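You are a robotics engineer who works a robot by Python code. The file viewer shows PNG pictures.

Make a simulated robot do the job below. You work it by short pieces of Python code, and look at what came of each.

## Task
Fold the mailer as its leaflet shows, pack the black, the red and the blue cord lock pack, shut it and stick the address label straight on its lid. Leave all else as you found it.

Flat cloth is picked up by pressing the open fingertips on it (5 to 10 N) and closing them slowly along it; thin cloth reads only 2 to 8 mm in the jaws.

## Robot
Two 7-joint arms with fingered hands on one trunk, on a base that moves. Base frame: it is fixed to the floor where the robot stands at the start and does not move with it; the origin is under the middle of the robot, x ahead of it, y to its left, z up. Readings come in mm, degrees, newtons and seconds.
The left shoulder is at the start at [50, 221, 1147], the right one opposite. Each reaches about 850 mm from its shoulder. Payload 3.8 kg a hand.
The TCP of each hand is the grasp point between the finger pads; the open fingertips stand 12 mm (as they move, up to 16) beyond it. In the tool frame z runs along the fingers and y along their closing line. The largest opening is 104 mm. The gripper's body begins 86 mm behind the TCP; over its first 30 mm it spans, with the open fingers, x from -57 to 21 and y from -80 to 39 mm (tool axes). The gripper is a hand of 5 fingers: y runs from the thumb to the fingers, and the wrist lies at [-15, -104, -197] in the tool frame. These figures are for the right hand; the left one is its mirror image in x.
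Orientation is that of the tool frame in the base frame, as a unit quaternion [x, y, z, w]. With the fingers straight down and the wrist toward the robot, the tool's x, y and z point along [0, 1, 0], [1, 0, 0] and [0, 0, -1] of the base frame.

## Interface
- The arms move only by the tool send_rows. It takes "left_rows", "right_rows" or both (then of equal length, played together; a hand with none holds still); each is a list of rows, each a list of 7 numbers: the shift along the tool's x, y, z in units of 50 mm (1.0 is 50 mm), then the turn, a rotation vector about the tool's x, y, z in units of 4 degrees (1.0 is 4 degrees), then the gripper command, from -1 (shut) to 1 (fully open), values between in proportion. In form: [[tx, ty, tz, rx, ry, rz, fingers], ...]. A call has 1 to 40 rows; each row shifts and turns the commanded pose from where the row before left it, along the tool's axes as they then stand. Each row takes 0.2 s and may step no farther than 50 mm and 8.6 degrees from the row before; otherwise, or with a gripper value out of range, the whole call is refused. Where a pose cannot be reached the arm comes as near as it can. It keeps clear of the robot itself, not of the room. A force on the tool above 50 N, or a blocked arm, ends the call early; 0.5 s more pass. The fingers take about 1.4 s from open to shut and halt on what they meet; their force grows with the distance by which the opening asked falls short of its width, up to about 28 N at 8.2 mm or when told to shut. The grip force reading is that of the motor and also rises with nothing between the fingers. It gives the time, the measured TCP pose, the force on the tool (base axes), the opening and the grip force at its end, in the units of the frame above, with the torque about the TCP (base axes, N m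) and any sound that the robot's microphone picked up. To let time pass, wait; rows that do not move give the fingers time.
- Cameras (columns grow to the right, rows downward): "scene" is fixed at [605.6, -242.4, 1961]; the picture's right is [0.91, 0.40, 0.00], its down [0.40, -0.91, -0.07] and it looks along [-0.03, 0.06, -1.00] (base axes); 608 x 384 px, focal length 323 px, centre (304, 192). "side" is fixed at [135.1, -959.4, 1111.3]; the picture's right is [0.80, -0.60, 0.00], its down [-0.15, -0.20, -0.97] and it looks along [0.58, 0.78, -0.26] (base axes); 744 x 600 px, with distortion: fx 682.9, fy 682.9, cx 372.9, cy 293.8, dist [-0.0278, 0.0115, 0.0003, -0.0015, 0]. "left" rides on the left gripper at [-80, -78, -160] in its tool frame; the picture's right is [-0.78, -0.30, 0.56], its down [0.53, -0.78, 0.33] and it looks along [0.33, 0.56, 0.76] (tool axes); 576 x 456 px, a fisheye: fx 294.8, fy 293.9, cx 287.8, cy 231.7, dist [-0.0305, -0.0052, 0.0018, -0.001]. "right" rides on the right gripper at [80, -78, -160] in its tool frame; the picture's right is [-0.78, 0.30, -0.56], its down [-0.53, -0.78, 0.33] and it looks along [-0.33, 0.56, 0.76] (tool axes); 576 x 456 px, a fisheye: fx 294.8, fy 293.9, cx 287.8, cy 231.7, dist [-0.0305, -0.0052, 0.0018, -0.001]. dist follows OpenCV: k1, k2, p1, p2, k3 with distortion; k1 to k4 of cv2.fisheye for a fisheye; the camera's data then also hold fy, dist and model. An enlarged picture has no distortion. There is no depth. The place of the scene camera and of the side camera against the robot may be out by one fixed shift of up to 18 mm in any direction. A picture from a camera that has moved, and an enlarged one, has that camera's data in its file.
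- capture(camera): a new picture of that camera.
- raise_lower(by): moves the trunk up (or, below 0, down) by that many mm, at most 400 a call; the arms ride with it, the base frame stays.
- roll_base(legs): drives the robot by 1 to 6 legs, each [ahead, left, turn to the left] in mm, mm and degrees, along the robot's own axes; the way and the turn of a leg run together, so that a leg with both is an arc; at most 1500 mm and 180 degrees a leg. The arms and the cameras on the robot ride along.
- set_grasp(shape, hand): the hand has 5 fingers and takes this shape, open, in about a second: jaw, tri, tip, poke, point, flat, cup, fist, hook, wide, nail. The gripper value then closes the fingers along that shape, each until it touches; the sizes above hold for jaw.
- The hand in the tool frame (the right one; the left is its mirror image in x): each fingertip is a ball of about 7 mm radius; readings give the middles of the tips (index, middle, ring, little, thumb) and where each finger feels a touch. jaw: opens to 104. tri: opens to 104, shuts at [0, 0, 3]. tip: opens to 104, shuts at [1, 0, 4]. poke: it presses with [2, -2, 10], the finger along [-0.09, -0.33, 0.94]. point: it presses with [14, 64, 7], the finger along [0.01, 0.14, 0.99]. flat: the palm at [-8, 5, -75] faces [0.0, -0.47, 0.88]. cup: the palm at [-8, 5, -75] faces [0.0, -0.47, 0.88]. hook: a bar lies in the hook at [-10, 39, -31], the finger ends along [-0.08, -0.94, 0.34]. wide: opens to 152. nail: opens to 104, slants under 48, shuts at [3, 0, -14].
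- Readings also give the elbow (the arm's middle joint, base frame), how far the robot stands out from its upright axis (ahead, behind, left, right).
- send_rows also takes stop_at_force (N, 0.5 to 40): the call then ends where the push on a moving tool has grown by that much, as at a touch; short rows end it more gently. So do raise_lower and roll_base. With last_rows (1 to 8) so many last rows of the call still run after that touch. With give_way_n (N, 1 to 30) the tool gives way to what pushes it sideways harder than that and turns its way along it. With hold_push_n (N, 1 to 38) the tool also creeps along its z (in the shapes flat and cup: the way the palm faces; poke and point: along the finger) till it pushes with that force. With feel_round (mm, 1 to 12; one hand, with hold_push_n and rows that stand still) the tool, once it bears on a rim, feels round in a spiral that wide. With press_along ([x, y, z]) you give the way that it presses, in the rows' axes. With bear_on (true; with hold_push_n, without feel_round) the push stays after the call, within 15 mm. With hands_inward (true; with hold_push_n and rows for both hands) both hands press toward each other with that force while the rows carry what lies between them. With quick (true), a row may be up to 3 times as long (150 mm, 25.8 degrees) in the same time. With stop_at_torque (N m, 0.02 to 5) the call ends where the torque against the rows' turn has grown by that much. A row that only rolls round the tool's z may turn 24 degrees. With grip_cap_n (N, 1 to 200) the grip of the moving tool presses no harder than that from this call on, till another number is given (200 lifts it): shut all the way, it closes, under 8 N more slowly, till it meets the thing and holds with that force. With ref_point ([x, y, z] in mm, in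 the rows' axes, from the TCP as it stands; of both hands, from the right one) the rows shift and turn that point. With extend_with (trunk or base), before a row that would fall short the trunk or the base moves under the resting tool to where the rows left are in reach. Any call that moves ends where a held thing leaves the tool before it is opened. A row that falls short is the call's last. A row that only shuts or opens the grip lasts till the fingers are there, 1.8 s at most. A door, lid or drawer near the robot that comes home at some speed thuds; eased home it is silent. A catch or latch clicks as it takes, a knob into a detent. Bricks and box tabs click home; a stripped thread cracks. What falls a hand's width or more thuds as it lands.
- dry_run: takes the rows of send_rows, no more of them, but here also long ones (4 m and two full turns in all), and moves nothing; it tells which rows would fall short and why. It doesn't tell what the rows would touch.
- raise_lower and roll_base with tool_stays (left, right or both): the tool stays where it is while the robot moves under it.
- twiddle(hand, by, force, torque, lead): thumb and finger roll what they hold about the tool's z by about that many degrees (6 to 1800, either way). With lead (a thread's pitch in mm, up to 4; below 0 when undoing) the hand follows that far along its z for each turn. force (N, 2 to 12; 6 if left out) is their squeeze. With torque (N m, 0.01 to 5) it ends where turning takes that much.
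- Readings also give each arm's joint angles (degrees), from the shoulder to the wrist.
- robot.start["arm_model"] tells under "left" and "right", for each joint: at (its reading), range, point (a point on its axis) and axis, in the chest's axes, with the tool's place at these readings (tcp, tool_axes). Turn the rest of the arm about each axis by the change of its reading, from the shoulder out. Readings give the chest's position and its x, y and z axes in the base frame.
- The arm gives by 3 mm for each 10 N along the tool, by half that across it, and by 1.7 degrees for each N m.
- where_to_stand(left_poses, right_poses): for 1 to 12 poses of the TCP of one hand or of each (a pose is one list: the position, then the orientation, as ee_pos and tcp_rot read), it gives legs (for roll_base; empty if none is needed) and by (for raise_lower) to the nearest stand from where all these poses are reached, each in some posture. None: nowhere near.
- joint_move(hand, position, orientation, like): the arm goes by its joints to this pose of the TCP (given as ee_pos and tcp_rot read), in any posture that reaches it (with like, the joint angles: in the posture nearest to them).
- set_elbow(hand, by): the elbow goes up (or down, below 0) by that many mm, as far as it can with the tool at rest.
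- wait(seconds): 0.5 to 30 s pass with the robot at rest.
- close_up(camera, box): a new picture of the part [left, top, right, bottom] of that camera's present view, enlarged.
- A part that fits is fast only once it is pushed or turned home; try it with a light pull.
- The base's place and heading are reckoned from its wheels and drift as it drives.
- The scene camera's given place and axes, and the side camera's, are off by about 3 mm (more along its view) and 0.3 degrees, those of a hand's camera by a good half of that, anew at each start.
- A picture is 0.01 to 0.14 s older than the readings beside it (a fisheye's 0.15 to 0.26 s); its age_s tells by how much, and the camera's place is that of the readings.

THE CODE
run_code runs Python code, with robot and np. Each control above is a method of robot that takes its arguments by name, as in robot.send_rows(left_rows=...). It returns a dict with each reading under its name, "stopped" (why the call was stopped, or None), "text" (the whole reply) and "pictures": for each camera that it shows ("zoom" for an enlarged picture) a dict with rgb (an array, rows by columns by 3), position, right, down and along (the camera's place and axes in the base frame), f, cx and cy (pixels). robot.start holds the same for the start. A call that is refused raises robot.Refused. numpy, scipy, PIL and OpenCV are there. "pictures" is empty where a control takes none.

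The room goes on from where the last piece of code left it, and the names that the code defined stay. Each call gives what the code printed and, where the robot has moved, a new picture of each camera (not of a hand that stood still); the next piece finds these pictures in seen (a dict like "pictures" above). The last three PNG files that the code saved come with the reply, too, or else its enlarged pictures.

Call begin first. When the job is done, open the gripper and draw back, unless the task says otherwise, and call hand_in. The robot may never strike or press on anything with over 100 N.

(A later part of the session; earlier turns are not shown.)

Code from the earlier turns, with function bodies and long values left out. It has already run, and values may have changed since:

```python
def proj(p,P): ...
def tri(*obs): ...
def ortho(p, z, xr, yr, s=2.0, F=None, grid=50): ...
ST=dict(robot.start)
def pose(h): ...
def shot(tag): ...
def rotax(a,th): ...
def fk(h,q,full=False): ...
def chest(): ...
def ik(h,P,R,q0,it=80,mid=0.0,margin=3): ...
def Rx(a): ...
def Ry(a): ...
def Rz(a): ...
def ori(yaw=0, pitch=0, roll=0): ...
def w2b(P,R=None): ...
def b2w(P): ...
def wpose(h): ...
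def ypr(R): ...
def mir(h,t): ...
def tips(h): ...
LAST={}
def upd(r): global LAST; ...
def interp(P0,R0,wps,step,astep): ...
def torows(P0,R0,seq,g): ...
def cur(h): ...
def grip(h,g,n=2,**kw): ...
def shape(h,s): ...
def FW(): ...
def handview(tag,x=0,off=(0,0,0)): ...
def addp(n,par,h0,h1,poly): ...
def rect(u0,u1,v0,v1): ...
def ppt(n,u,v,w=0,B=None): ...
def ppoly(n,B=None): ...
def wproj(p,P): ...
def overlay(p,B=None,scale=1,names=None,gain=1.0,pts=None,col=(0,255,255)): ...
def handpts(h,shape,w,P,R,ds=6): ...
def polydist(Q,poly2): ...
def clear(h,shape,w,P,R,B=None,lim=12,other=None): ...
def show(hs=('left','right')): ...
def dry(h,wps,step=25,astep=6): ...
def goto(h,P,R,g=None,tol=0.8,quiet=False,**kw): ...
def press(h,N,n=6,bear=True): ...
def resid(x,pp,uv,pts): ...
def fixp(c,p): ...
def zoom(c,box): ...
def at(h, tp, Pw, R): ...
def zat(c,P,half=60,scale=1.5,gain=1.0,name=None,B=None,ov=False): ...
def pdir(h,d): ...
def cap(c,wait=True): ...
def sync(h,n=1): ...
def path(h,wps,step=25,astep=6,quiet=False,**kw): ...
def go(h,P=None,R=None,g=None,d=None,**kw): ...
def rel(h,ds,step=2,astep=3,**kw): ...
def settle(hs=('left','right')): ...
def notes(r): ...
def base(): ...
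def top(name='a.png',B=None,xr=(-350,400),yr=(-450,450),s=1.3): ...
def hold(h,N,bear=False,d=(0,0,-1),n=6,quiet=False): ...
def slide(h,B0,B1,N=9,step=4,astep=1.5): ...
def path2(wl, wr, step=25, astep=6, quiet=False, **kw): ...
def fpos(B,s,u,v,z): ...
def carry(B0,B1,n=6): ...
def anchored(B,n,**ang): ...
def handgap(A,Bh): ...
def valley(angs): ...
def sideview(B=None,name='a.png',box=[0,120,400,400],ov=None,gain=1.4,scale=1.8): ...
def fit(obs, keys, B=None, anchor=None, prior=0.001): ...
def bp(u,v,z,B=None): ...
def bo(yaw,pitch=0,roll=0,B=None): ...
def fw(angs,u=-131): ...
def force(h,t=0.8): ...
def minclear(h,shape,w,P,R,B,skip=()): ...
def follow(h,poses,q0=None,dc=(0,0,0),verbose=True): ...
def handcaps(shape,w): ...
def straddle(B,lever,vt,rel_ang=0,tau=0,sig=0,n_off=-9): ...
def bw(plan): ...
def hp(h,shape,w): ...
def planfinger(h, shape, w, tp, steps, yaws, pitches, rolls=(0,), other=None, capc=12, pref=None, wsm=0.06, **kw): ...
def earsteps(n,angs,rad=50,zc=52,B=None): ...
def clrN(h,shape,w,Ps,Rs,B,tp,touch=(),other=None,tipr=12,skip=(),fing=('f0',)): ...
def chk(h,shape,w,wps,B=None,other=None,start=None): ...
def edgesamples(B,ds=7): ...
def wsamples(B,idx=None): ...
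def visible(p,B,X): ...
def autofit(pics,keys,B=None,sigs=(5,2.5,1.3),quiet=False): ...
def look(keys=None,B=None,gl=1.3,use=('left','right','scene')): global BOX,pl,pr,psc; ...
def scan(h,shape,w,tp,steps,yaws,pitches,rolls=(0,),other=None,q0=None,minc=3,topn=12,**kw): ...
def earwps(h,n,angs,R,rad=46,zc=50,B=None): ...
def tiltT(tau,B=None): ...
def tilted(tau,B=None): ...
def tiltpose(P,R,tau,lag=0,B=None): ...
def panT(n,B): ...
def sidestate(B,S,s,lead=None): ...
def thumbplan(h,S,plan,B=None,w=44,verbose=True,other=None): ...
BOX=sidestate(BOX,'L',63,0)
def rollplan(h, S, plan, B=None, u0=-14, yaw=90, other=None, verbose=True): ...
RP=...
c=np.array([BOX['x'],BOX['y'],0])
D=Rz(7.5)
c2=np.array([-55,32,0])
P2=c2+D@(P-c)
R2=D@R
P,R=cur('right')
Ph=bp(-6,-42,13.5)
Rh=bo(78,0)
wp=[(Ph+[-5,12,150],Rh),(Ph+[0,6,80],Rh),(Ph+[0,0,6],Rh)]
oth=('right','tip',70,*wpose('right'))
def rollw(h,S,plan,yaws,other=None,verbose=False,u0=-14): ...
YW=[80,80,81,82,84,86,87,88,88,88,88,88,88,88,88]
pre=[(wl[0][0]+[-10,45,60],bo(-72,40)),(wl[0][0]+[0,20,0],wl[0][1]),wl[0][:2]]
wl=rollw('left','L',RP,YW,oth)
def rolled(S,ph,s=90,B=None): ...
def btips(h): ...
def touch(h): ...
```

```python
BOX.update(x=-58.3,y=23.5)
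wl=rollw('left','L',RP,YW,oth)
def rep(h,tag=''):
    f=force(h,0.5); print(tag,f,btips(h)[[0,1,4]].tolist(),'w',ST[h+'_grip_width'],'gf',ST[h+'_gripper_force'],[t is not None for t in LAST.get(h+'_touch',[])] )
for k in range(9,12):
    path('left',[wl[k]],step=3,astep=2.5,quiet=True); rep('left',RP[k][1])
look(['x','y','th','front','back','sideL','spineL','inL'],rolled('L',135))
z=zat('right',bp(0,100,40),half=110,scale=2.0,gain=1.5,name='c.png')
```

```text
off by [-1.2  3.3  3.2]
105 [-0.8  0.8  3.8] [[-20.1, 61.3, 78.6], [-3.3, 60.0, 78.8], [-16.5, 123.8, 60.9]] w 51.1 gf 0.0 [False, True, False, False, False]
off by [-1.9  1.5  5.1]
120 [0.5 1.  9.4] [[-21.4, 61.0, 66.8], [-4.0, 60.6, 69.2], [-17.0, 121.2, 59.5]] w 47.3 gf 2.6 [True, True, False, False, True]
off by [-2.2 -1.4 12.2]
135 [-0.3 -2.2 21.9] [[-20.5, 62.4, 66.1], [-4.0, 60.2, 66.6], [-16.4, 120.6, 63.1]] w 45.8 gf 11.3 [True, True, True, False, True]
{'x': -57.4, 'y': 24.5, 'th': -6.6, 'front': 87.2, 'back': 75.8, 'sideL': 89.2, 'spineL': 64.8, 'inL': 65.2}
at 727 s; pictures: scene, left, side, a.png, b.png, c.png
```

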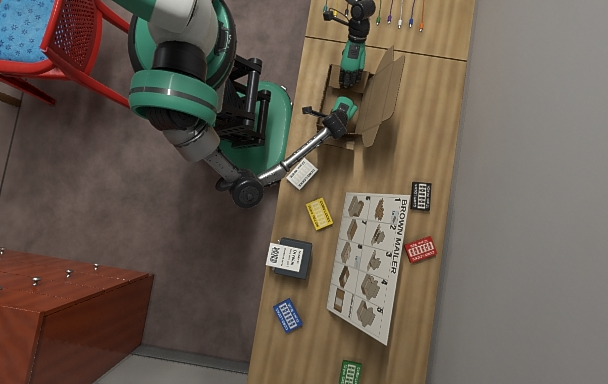

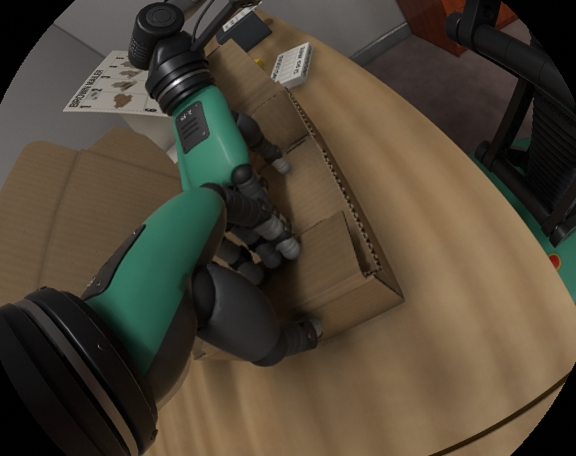

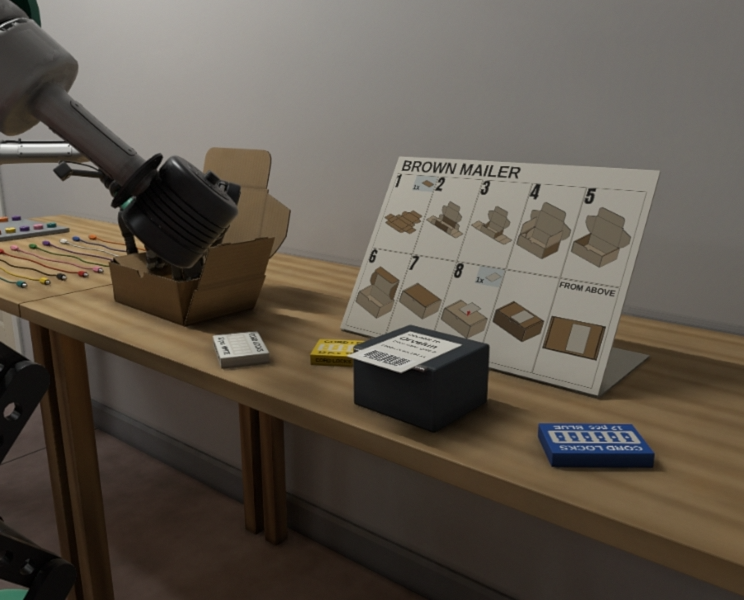

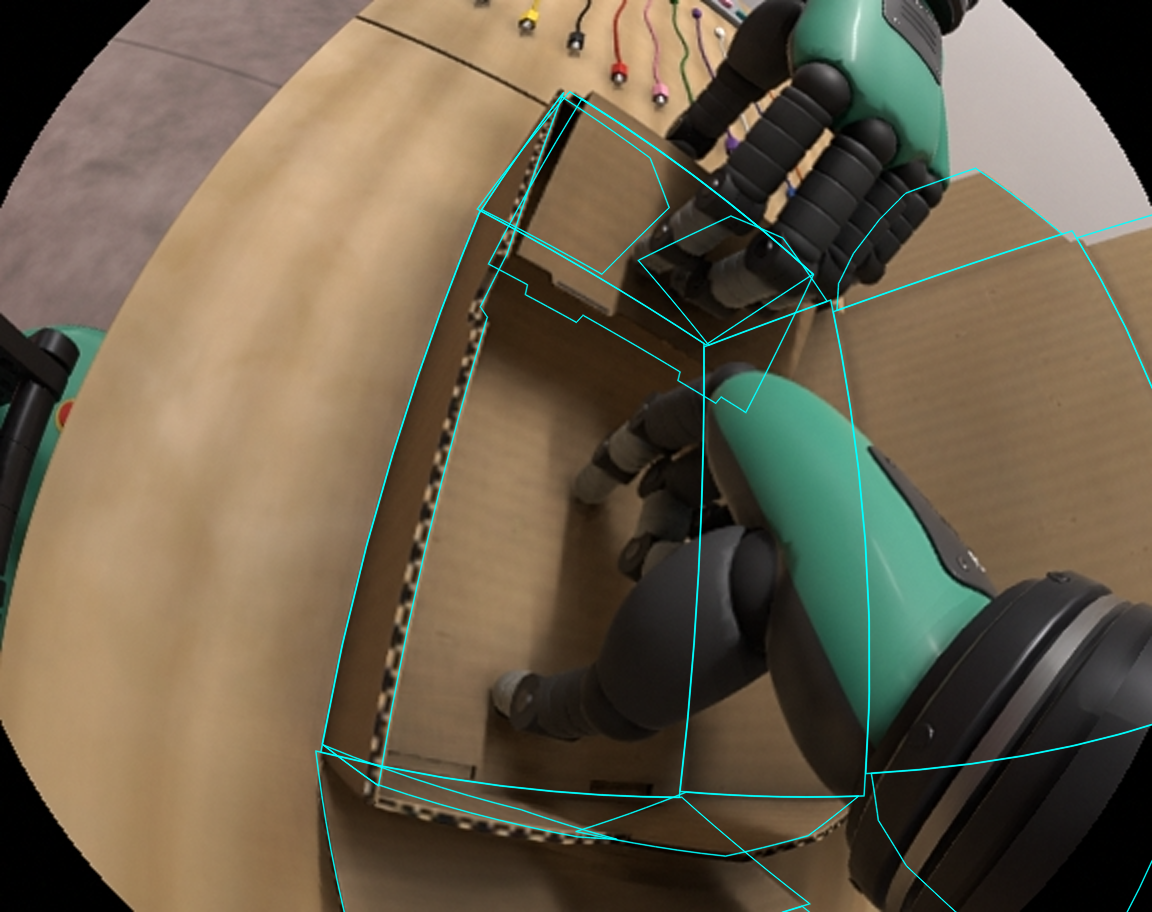

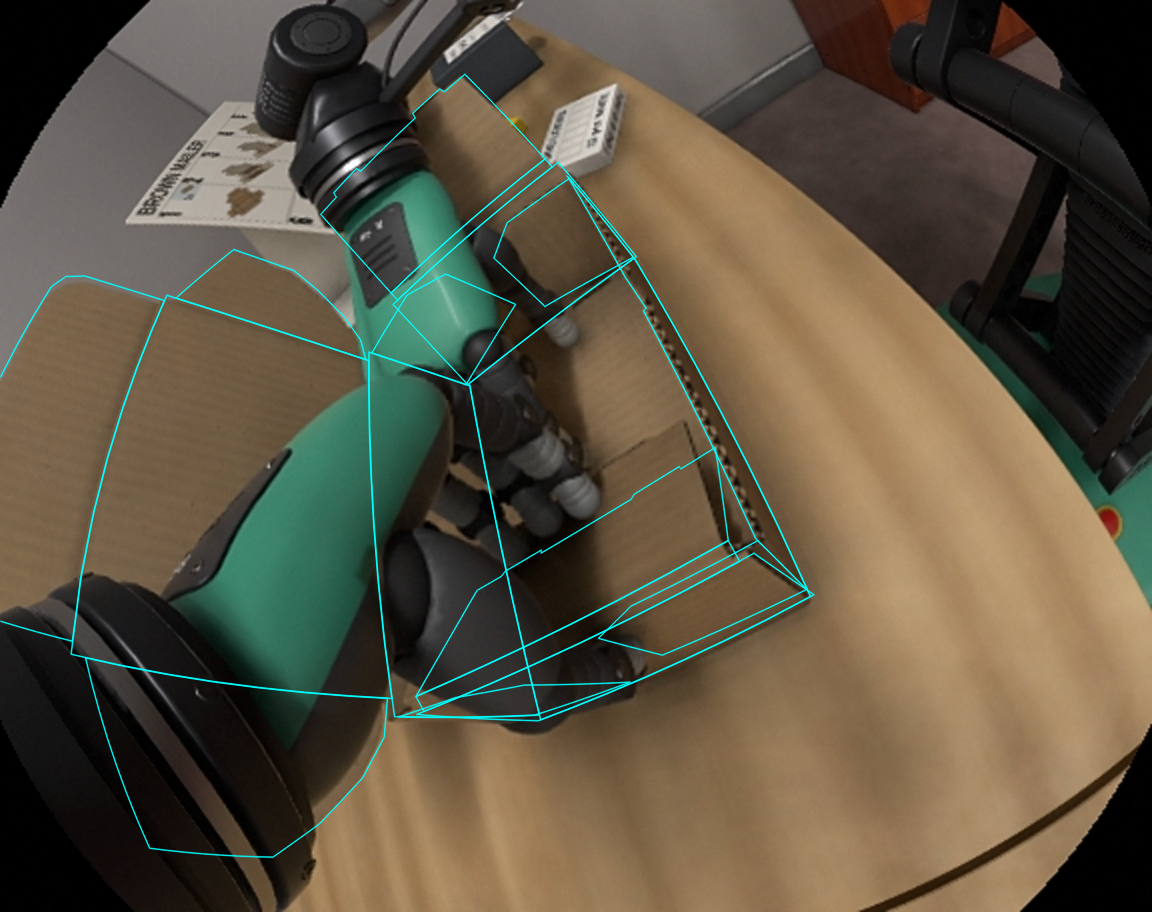

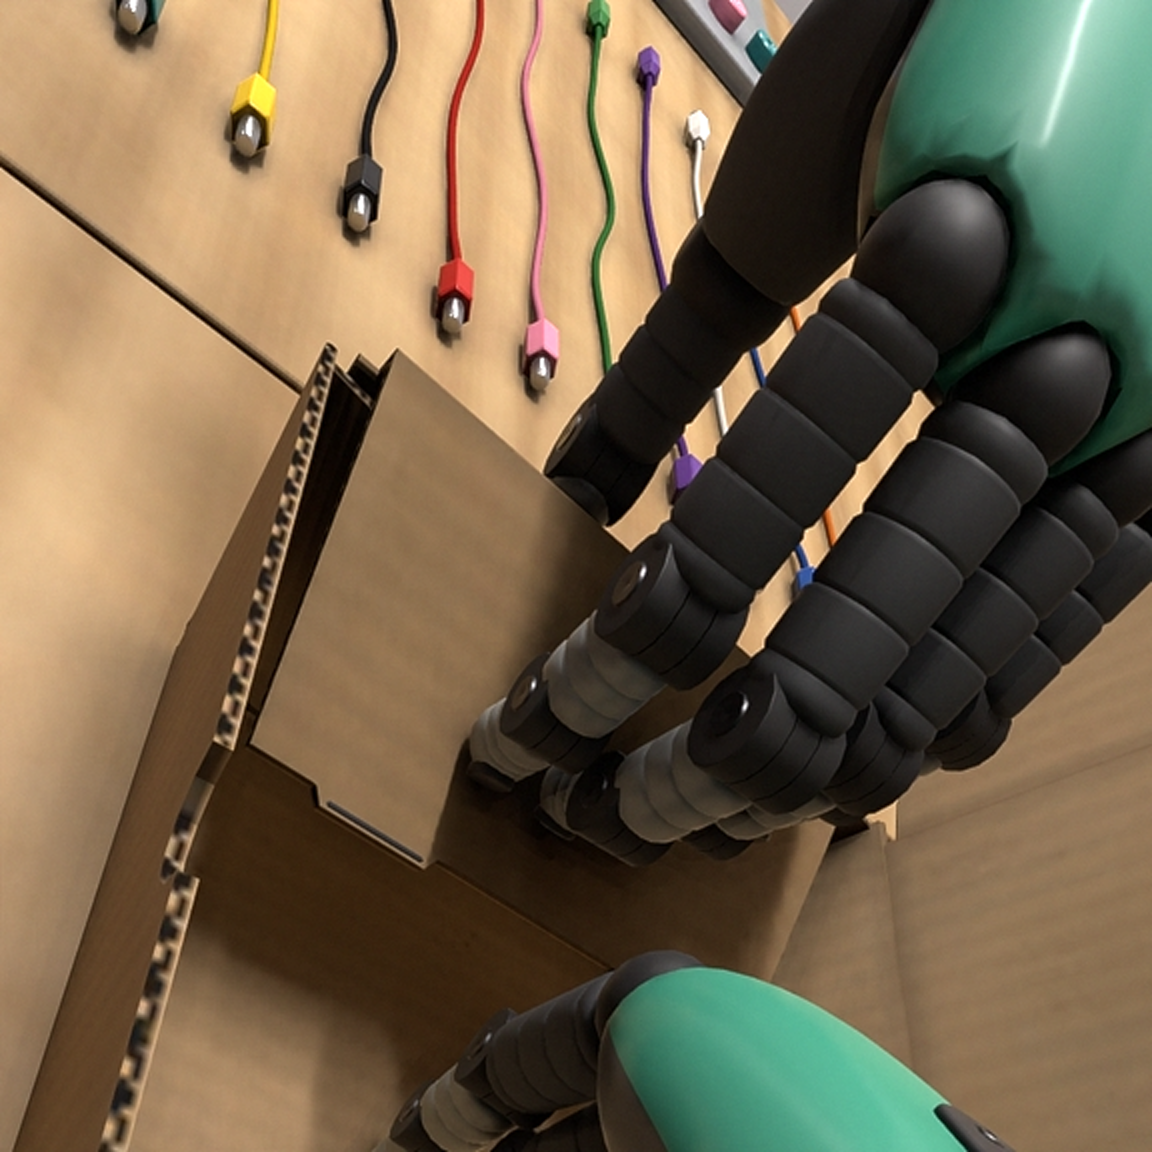

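```python
path('left',[wl[10],wl[9],wl[8],wl[7]],step=3,astep=2.5,quiet=True); rep('left')
look(['x','y','th','front','back','sideL','spineL','inL','ebL'],rolled('L',76))
z=zat('right',bp(10,100,40),half=100,scale=2.0,gain=2.0,name='c.png')
```

```text
[0.7 1.3 0.3] [[-21.9, 64.3, 102.6], [-4.7, 64.5, 103.1], [-18.5, 122.8, 64.6]] w 55.3 gf 0.1 [False, False, False, False, True]
{'x': -58.4, 'y': 24.7, 'th': -6.7, 'front': 87.0, 'back': 75.4, 'sideL': 86.3, 'spineL': 46.5, 'inL': 48.2, 'ebL': 71.8}
at 732 s; pictures: scene, left, side, a.png, b.png, c.png
```

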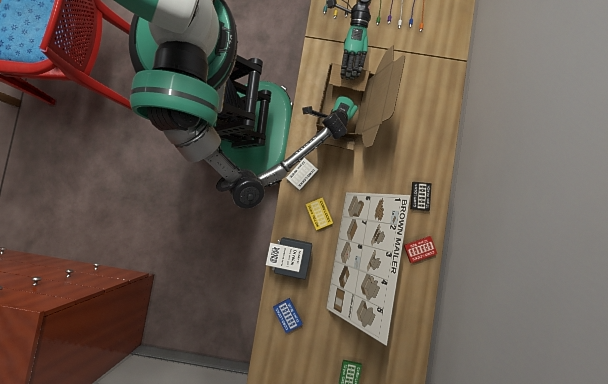

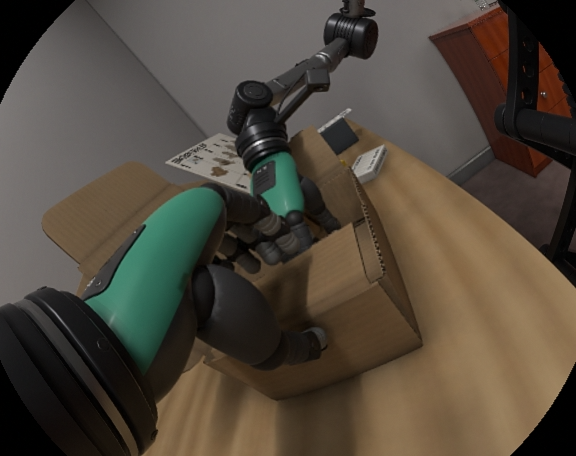

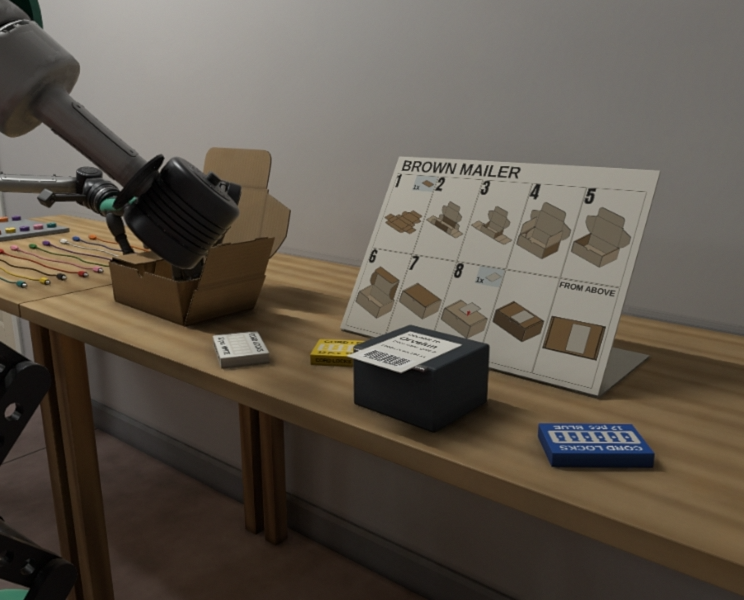

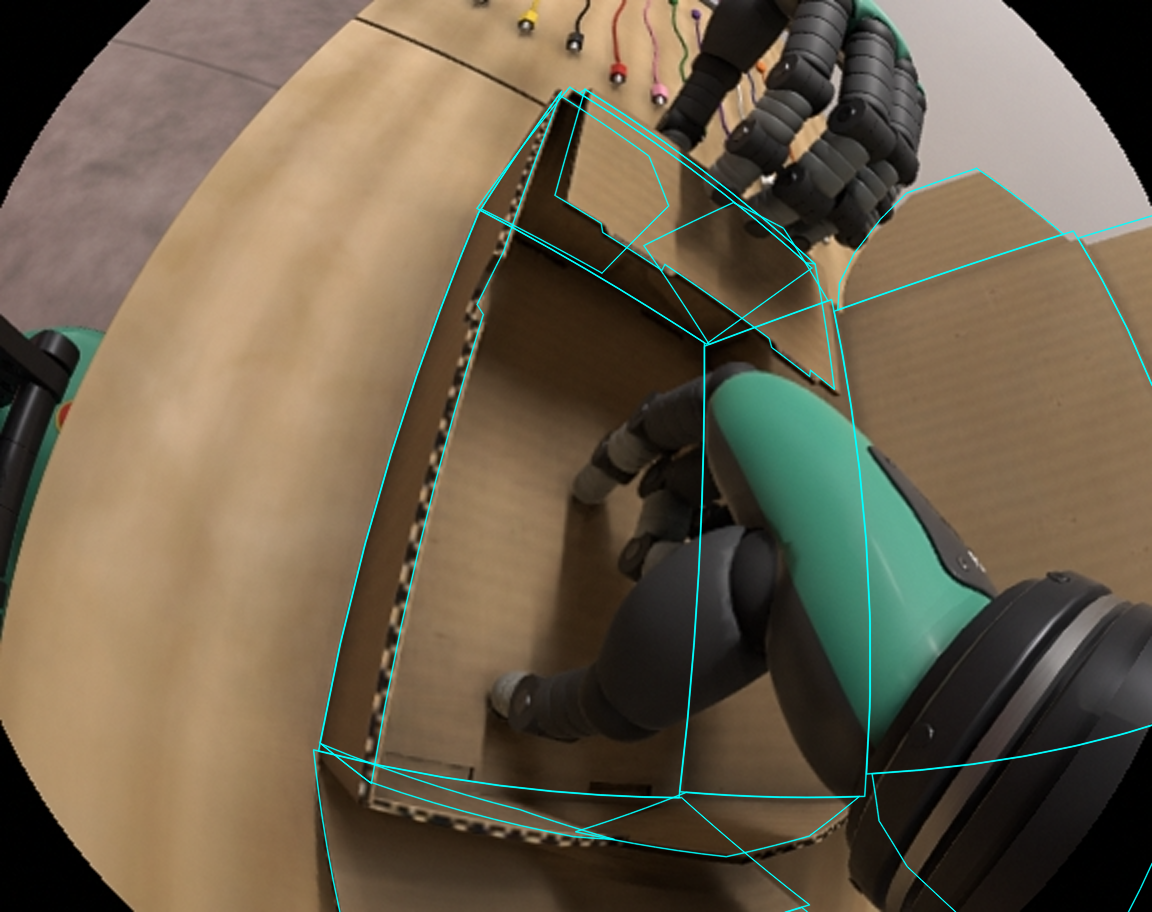

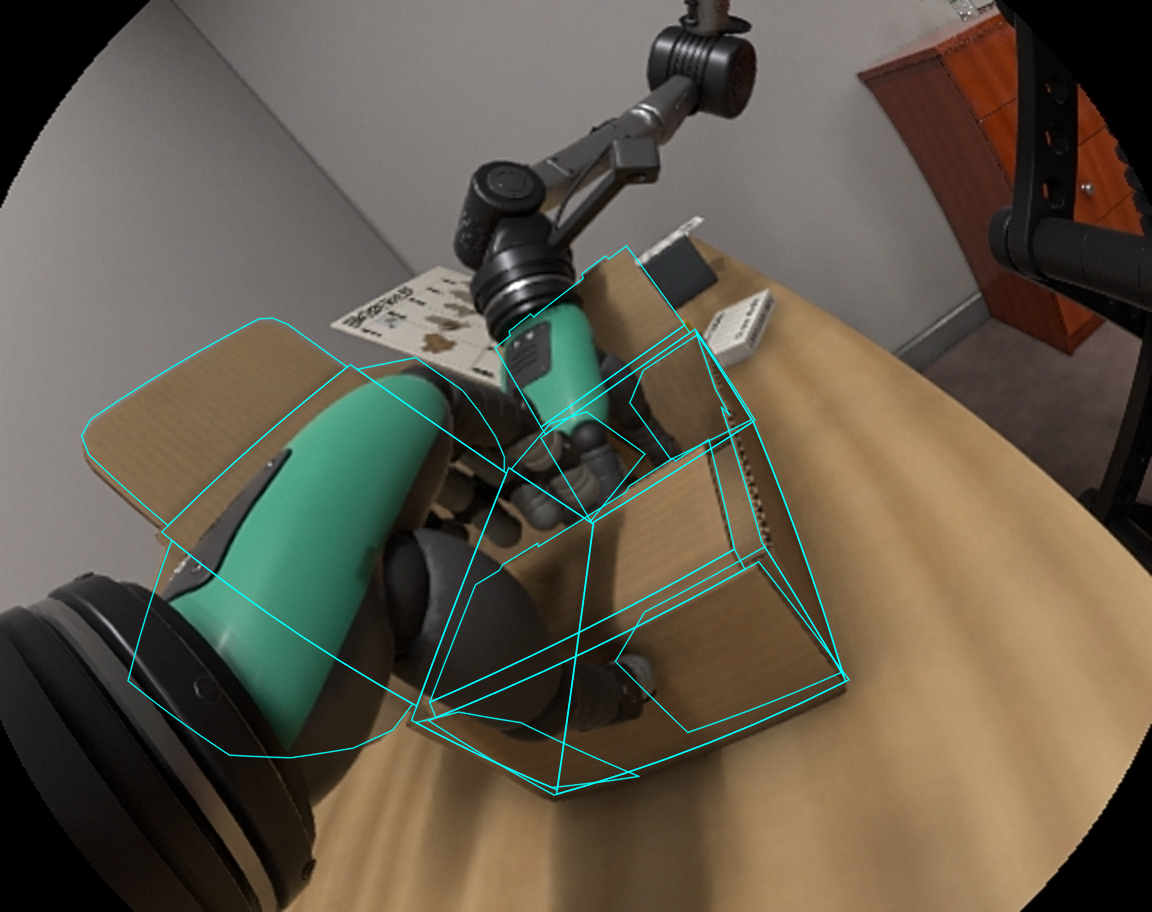

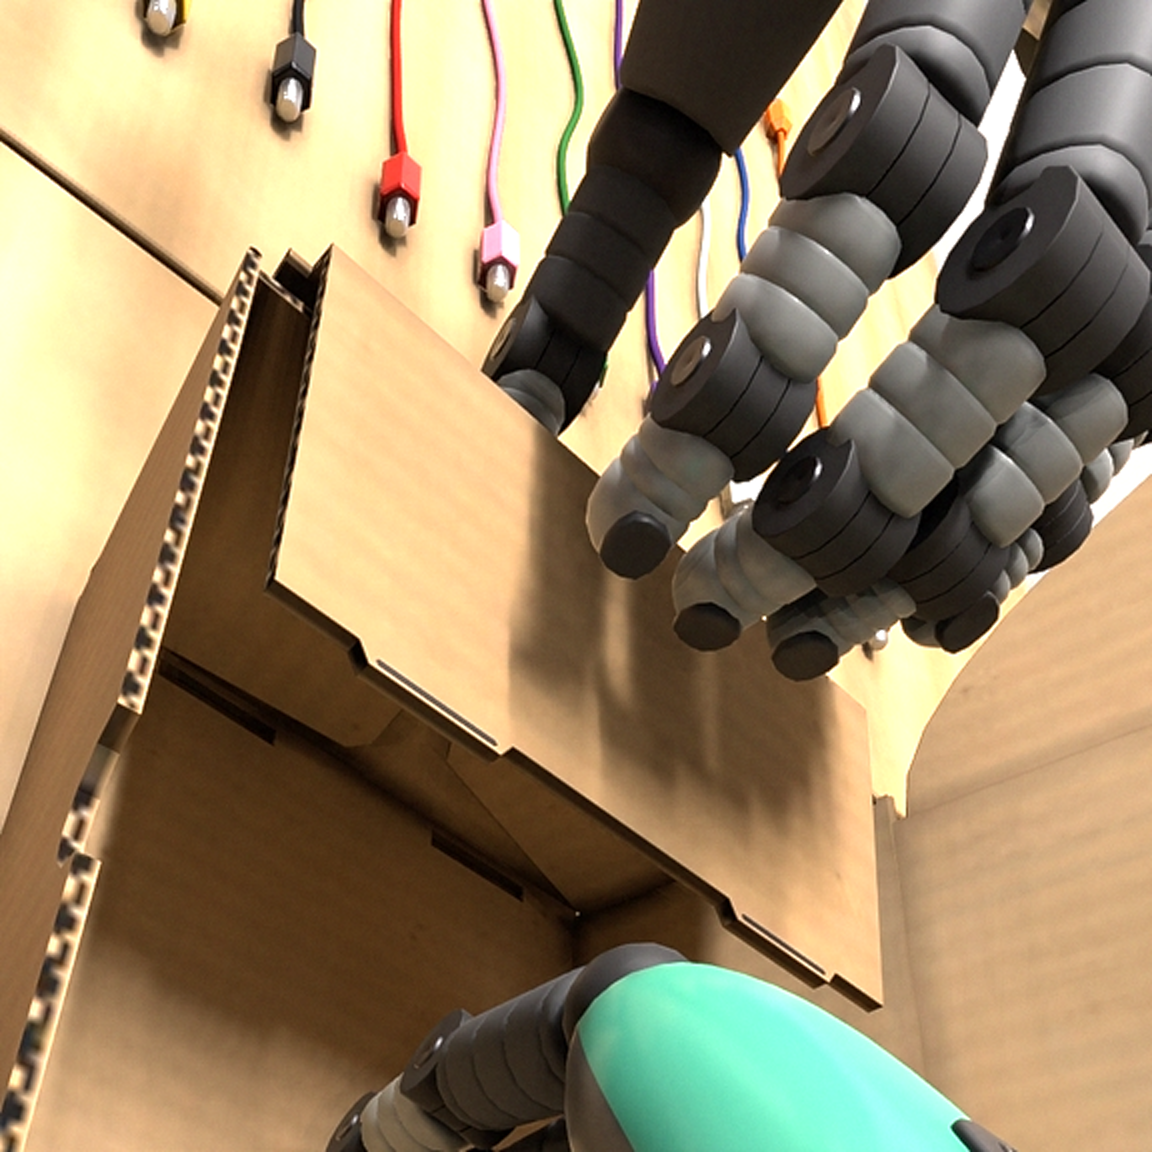

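```python
BOX.update(ebL=84)
P,R=cur('left')
path('left',[(P+[2,20,12],R),(P+[5,50,28],R),(P+[0,75,60],R)],step=6,quiet=True)
sync('right'); P,R=wpose('right')
path('right',[(P+[0,0,25],R),(P+[-5,10,135],R)],step=12,quiet=True); settle()
grip('right',-0.66,3)
look(['x','y','th','front','back','sideL','spineL','inL','sideR','ebR'],rolled('L',92,64))
def earpin(B,roll,pt=0,yaw=90,r=40,s=52,off=0):
    R=bo(yaw,pt,roll,B); return at('right',[0.5,0,3.5],ppt('ebR',68.7+s,-(110+r),off,B),R),R
for roll in(-15,-25,-35):
  for pt in (0,10):
    a=earpin(BOX,roll,pt,off=4); B2={**BOX,'back':91,'ebR':88}; b=earpin(B2,roll,pt)
    print(roll,pt,(a[1]@[0,0,-1]).round(2),a[0].round(),clear('right','tip',17,*a,lim=12)); print('    ',b[0].round(),clear('right','tip',3,*b,B2,lim=12)); follow('right',[a,b])
```

```text
off by [-3.8  2.4  1.1]
off by [ -1.3   0.1 -13.3]
{'x': -58.1, 'y': 23.5, 'th': -6.6, 'front': 82.6, 'back': 75.8, 'sideL': 66.2, 'spineL': 47.7, 'inL': 47.8, 'sideR': 62.1, 'ebR': 87.1}
-15 0 [-0.26  0.03  0.97] [-29. -89.  65.] {'lid': ('f3', 10), 'sideR': ('t', 9), 'spineR': ('t', 11), 'inR': ('t', 12), 'ebR': ('t', 2)}
     [-44. -90.  56.] {'lid': ('f3', -3), 'sideR': ('t', 9), 'spineR': ('t', 9), 'inR': ('t', 7), 'ebR': ('t', -1), 'dustR': ('f3', -1)}
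[ 39  47 -48 102  74 -57 -54] 0.0 0.0 el [-344. -381.  263.]
[ 37  49 -49 104  73 -55 -53] 0.0 0.0 el [-355. -388.  263.]
-15 10 [-0.27 -0.14  0.95] [-29. -89.  65.] {'sideR': ('t', 7), 'spineR': ('t', 6), 'inR': ('t', 1), 'ebR': ('t', 2)}
     [-44. -91.  56.] {'lid': ('f3', -2), 'sideR': ('t', 4), 'spineR': ('t', 3), 'inR': ('t', -4), 'ebR': ('t', -1), 'dustR': ('f3', -1)}
[ 33  47 -42  99  87 -53 -68] 0.0 0.0 el [-362. -384.  254.]
[ 30  49 -41 101  86 -52 -68] 0.0 0.0 el [-374. -390.  252.]
-25 0 [-0.42  0.05  0.91] [-29. -89.  65.] {'sideR': ('t', 9), 'spineR': ('t', 11), 'inR': ('t', 11), 'ebR': ('t', 2)}
     [-44. -90.  56.] {'lid': ('f3', 5), 'sideR': ('t', 8), 'spineR': ('t', 8), 'inR': ('t', 5), 'ebR': ('t', -1), 'dustR': ('f3', 8)}
[ 35  50 -49 108  64 -48 -52] 0.0 0.0 el [-364. -394.  265.]
[ 32  52 -49 111  63 -46 -51] 0.0 0.0 el [-374. -400.  265.]
-25 10 [-0.43 -0.12  0.89] [-29. -89.  65.] {'sideR': ('t', 6), 'spineR': ('t', 6), 'inR': ('t', 0), 'ebR': ('t', 2)}
     [-44. -91.  56.] {'lid': ('f3', 7), 'sideR': ('t', 3), 'spineR': ('t', 2), 'inR': ('t', -6), 'ebR': ('t', -1), 'dustR': ('f3', 8)}
[ 29  51 -44 105  82 -43 -70] 0.0 0.0 el [-380. -399.  260.]
[ 26  53 -43 107  82 -41 -70] 0.0 0.0 el [-391. -404.  260.]
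-35 0 [-0.57  0.07  0.82] [-30. -89.  65.] {'sideR': ('t', 9), 'spineR': ('t', 10), 'inR': ('t', 9), 'ebR': ('t', 2)}
     [-45. -90.  56.] {'sideR': ('t', 7), 'spineR': ('t', 7), 'inR': ('link', 1), 'ebR': ('t', -1)}
[ 30  53 -50 113  52 -39 -48] 0.0 0.0 el [-382. -404.  266.]
[ 28  55 -50 115  49 -37 -46] 0.0 0.0 el [-392. -409.  267.]
-35 10 [-0.58 -0.11  0.81] [-30. -89.  65.] {'sideR': ('t', 6), 'spineR': ('t', 5), 'inR': ('link', -3), 'ebR': ('t', 2)}
     [-45. -91.  56.] {'sideR': ('t', 1), 'spineR': ('t', 0), 'inR': ('link', -12), 'ebR': ('t', -1)}
[ 27  55 -47 109  77 -31 -72] 0.0 0.0 el [-393. -411.  270.]
[ 25  57 -47 111  76 -29 -71] 0.0 0.0 el [-403. -416.  272.]
at 742 s; pictures: scene, right, left, side, a.png, b.png, c.png
```

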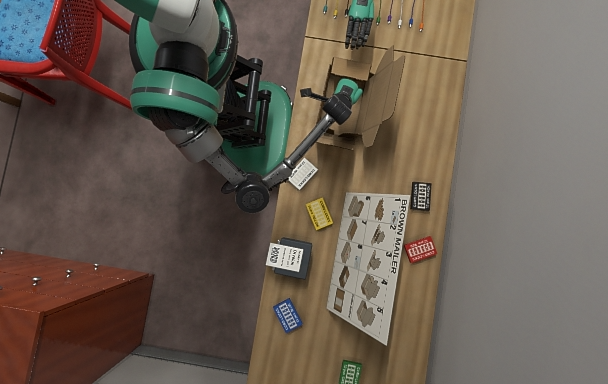

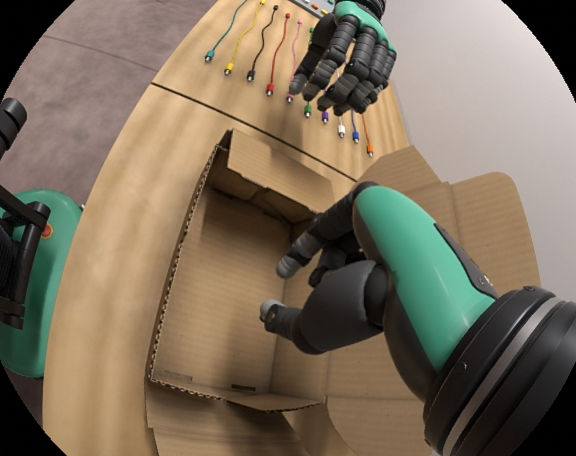

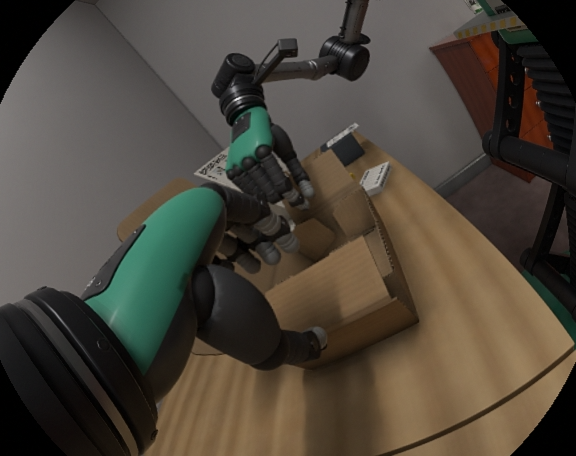

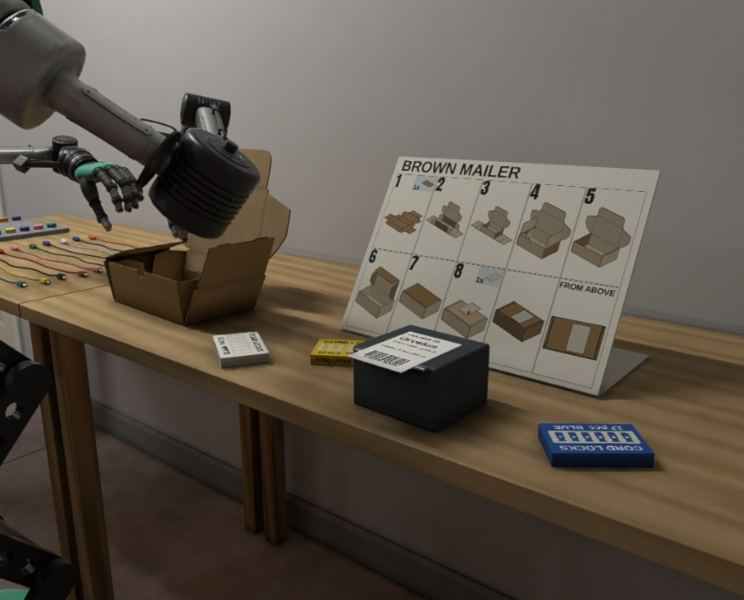

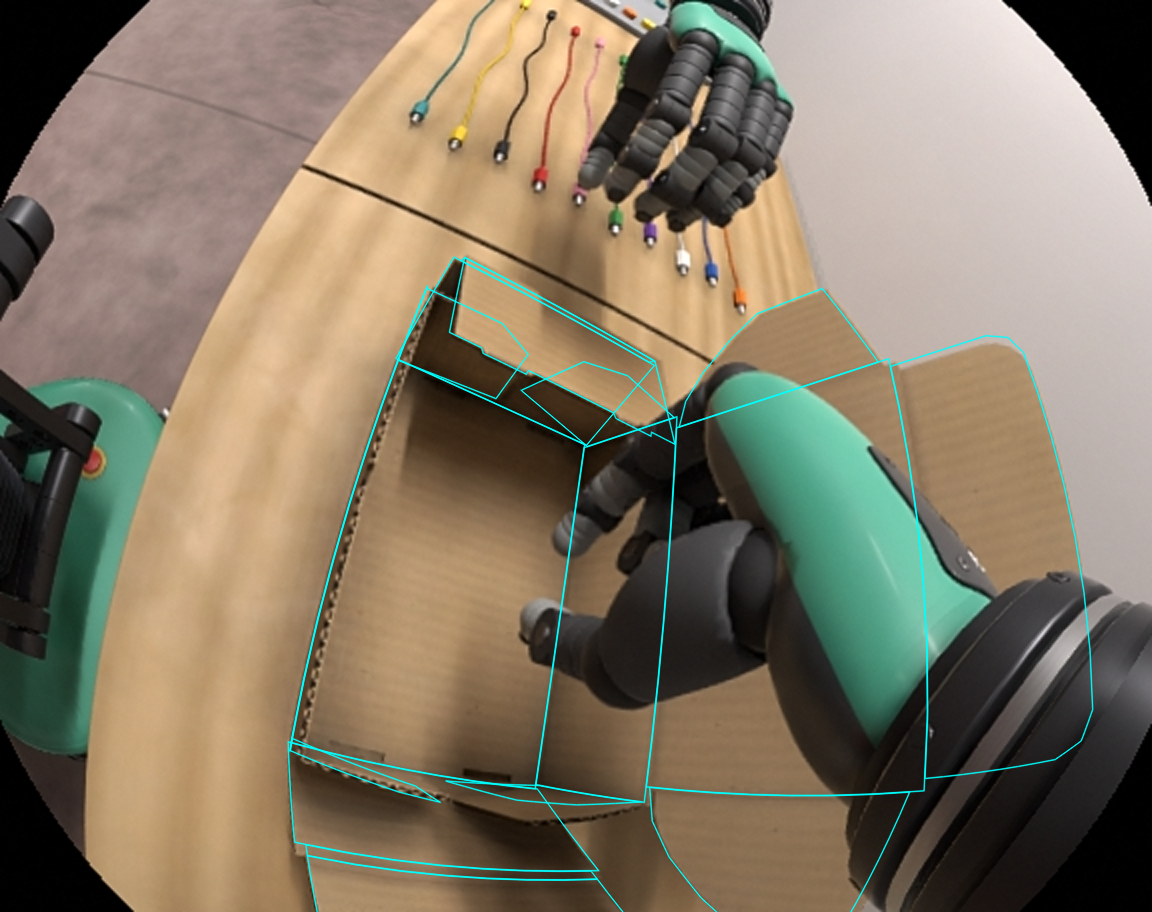

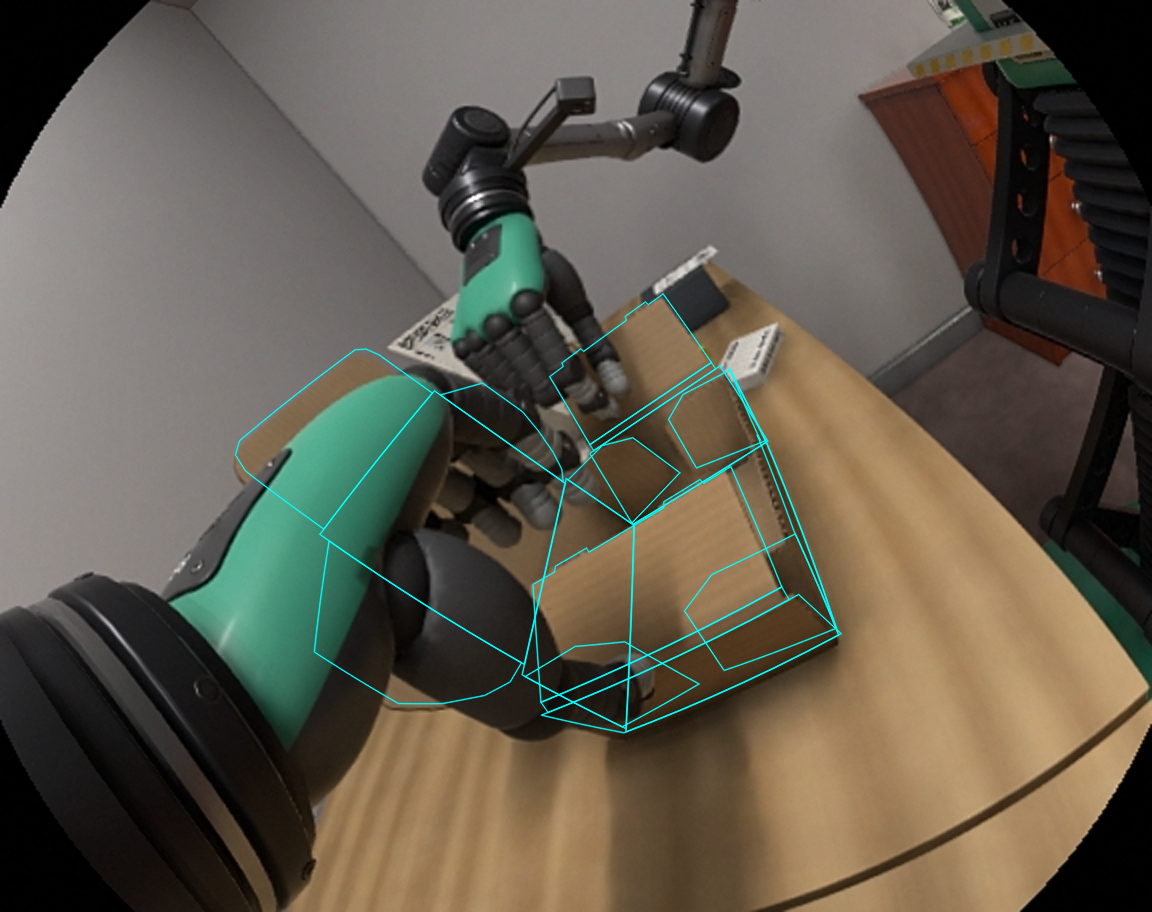

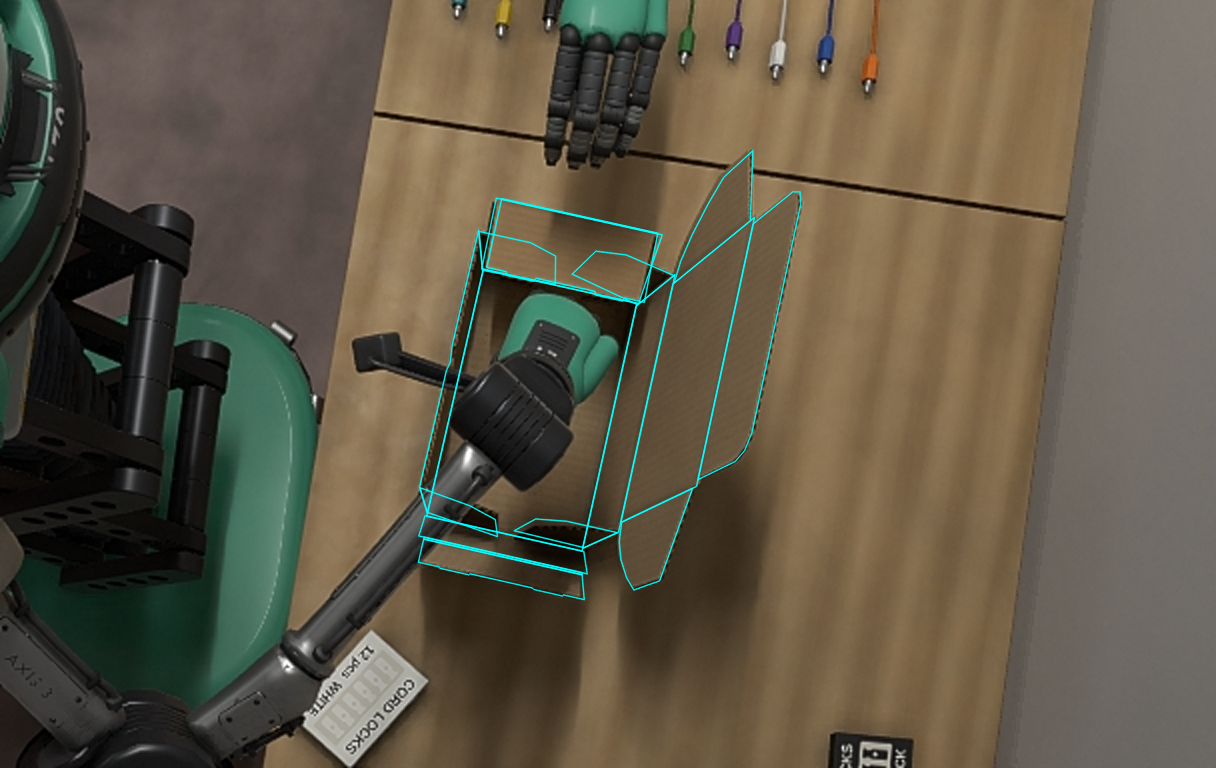

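```python
BOX.update(ebR=78,front=85,back=75.3,y=24.3)
a=earpin(BOX,-27,-3,off=3.5); print(a[0],clear('right','tip',17,*a,lim=12))
up=a[1]@np.array([0,0,-1.]); 
wp=[(a[0]+[-30,0,100],a[1]),(a[0]+[-14,0,45],a[1]),a]
chk('right','tip',17,wp)
path('right',wp[:2],step=12,quiet=True); robot.wait(seconds=0.5)
look(['x','y','th','back','front','ebR','efR'])
print(btips('right'), (Rz(BOX['th']).T@(ppt('ebR',68.7+52,-150)-[BOX['x'],BOX['y'],0])).round(1))
```

```text
[-29.3  -94.58  65.25] {'sideR': ('t', 4), 'spineR': ('t', 6), 'inR': ('t', 6), 'ebR': ('t', 2)}
clear [(47.7, 'inR:t'), (23.6, 'inR:t'), (1.2, 'ebR:t')]
{'x': -57.9, 'y': 22.8, 'th': -6.7, 'back': 75.7, 'front': 86.6, 'ebR': 79.3, 'efR': 83.4}
[[  32.1 -101.2  108.6]
 [  17.  -118.2  157.7]
 [  28.  -121.4  172.3]
 [  33.5 -121.5  184.3]
 [  32.2 -134.   109.4]] [  43.5 -117.5   61.6]
at 747 s; pictures: scene, right, side, a.png, b.png, c.png
```

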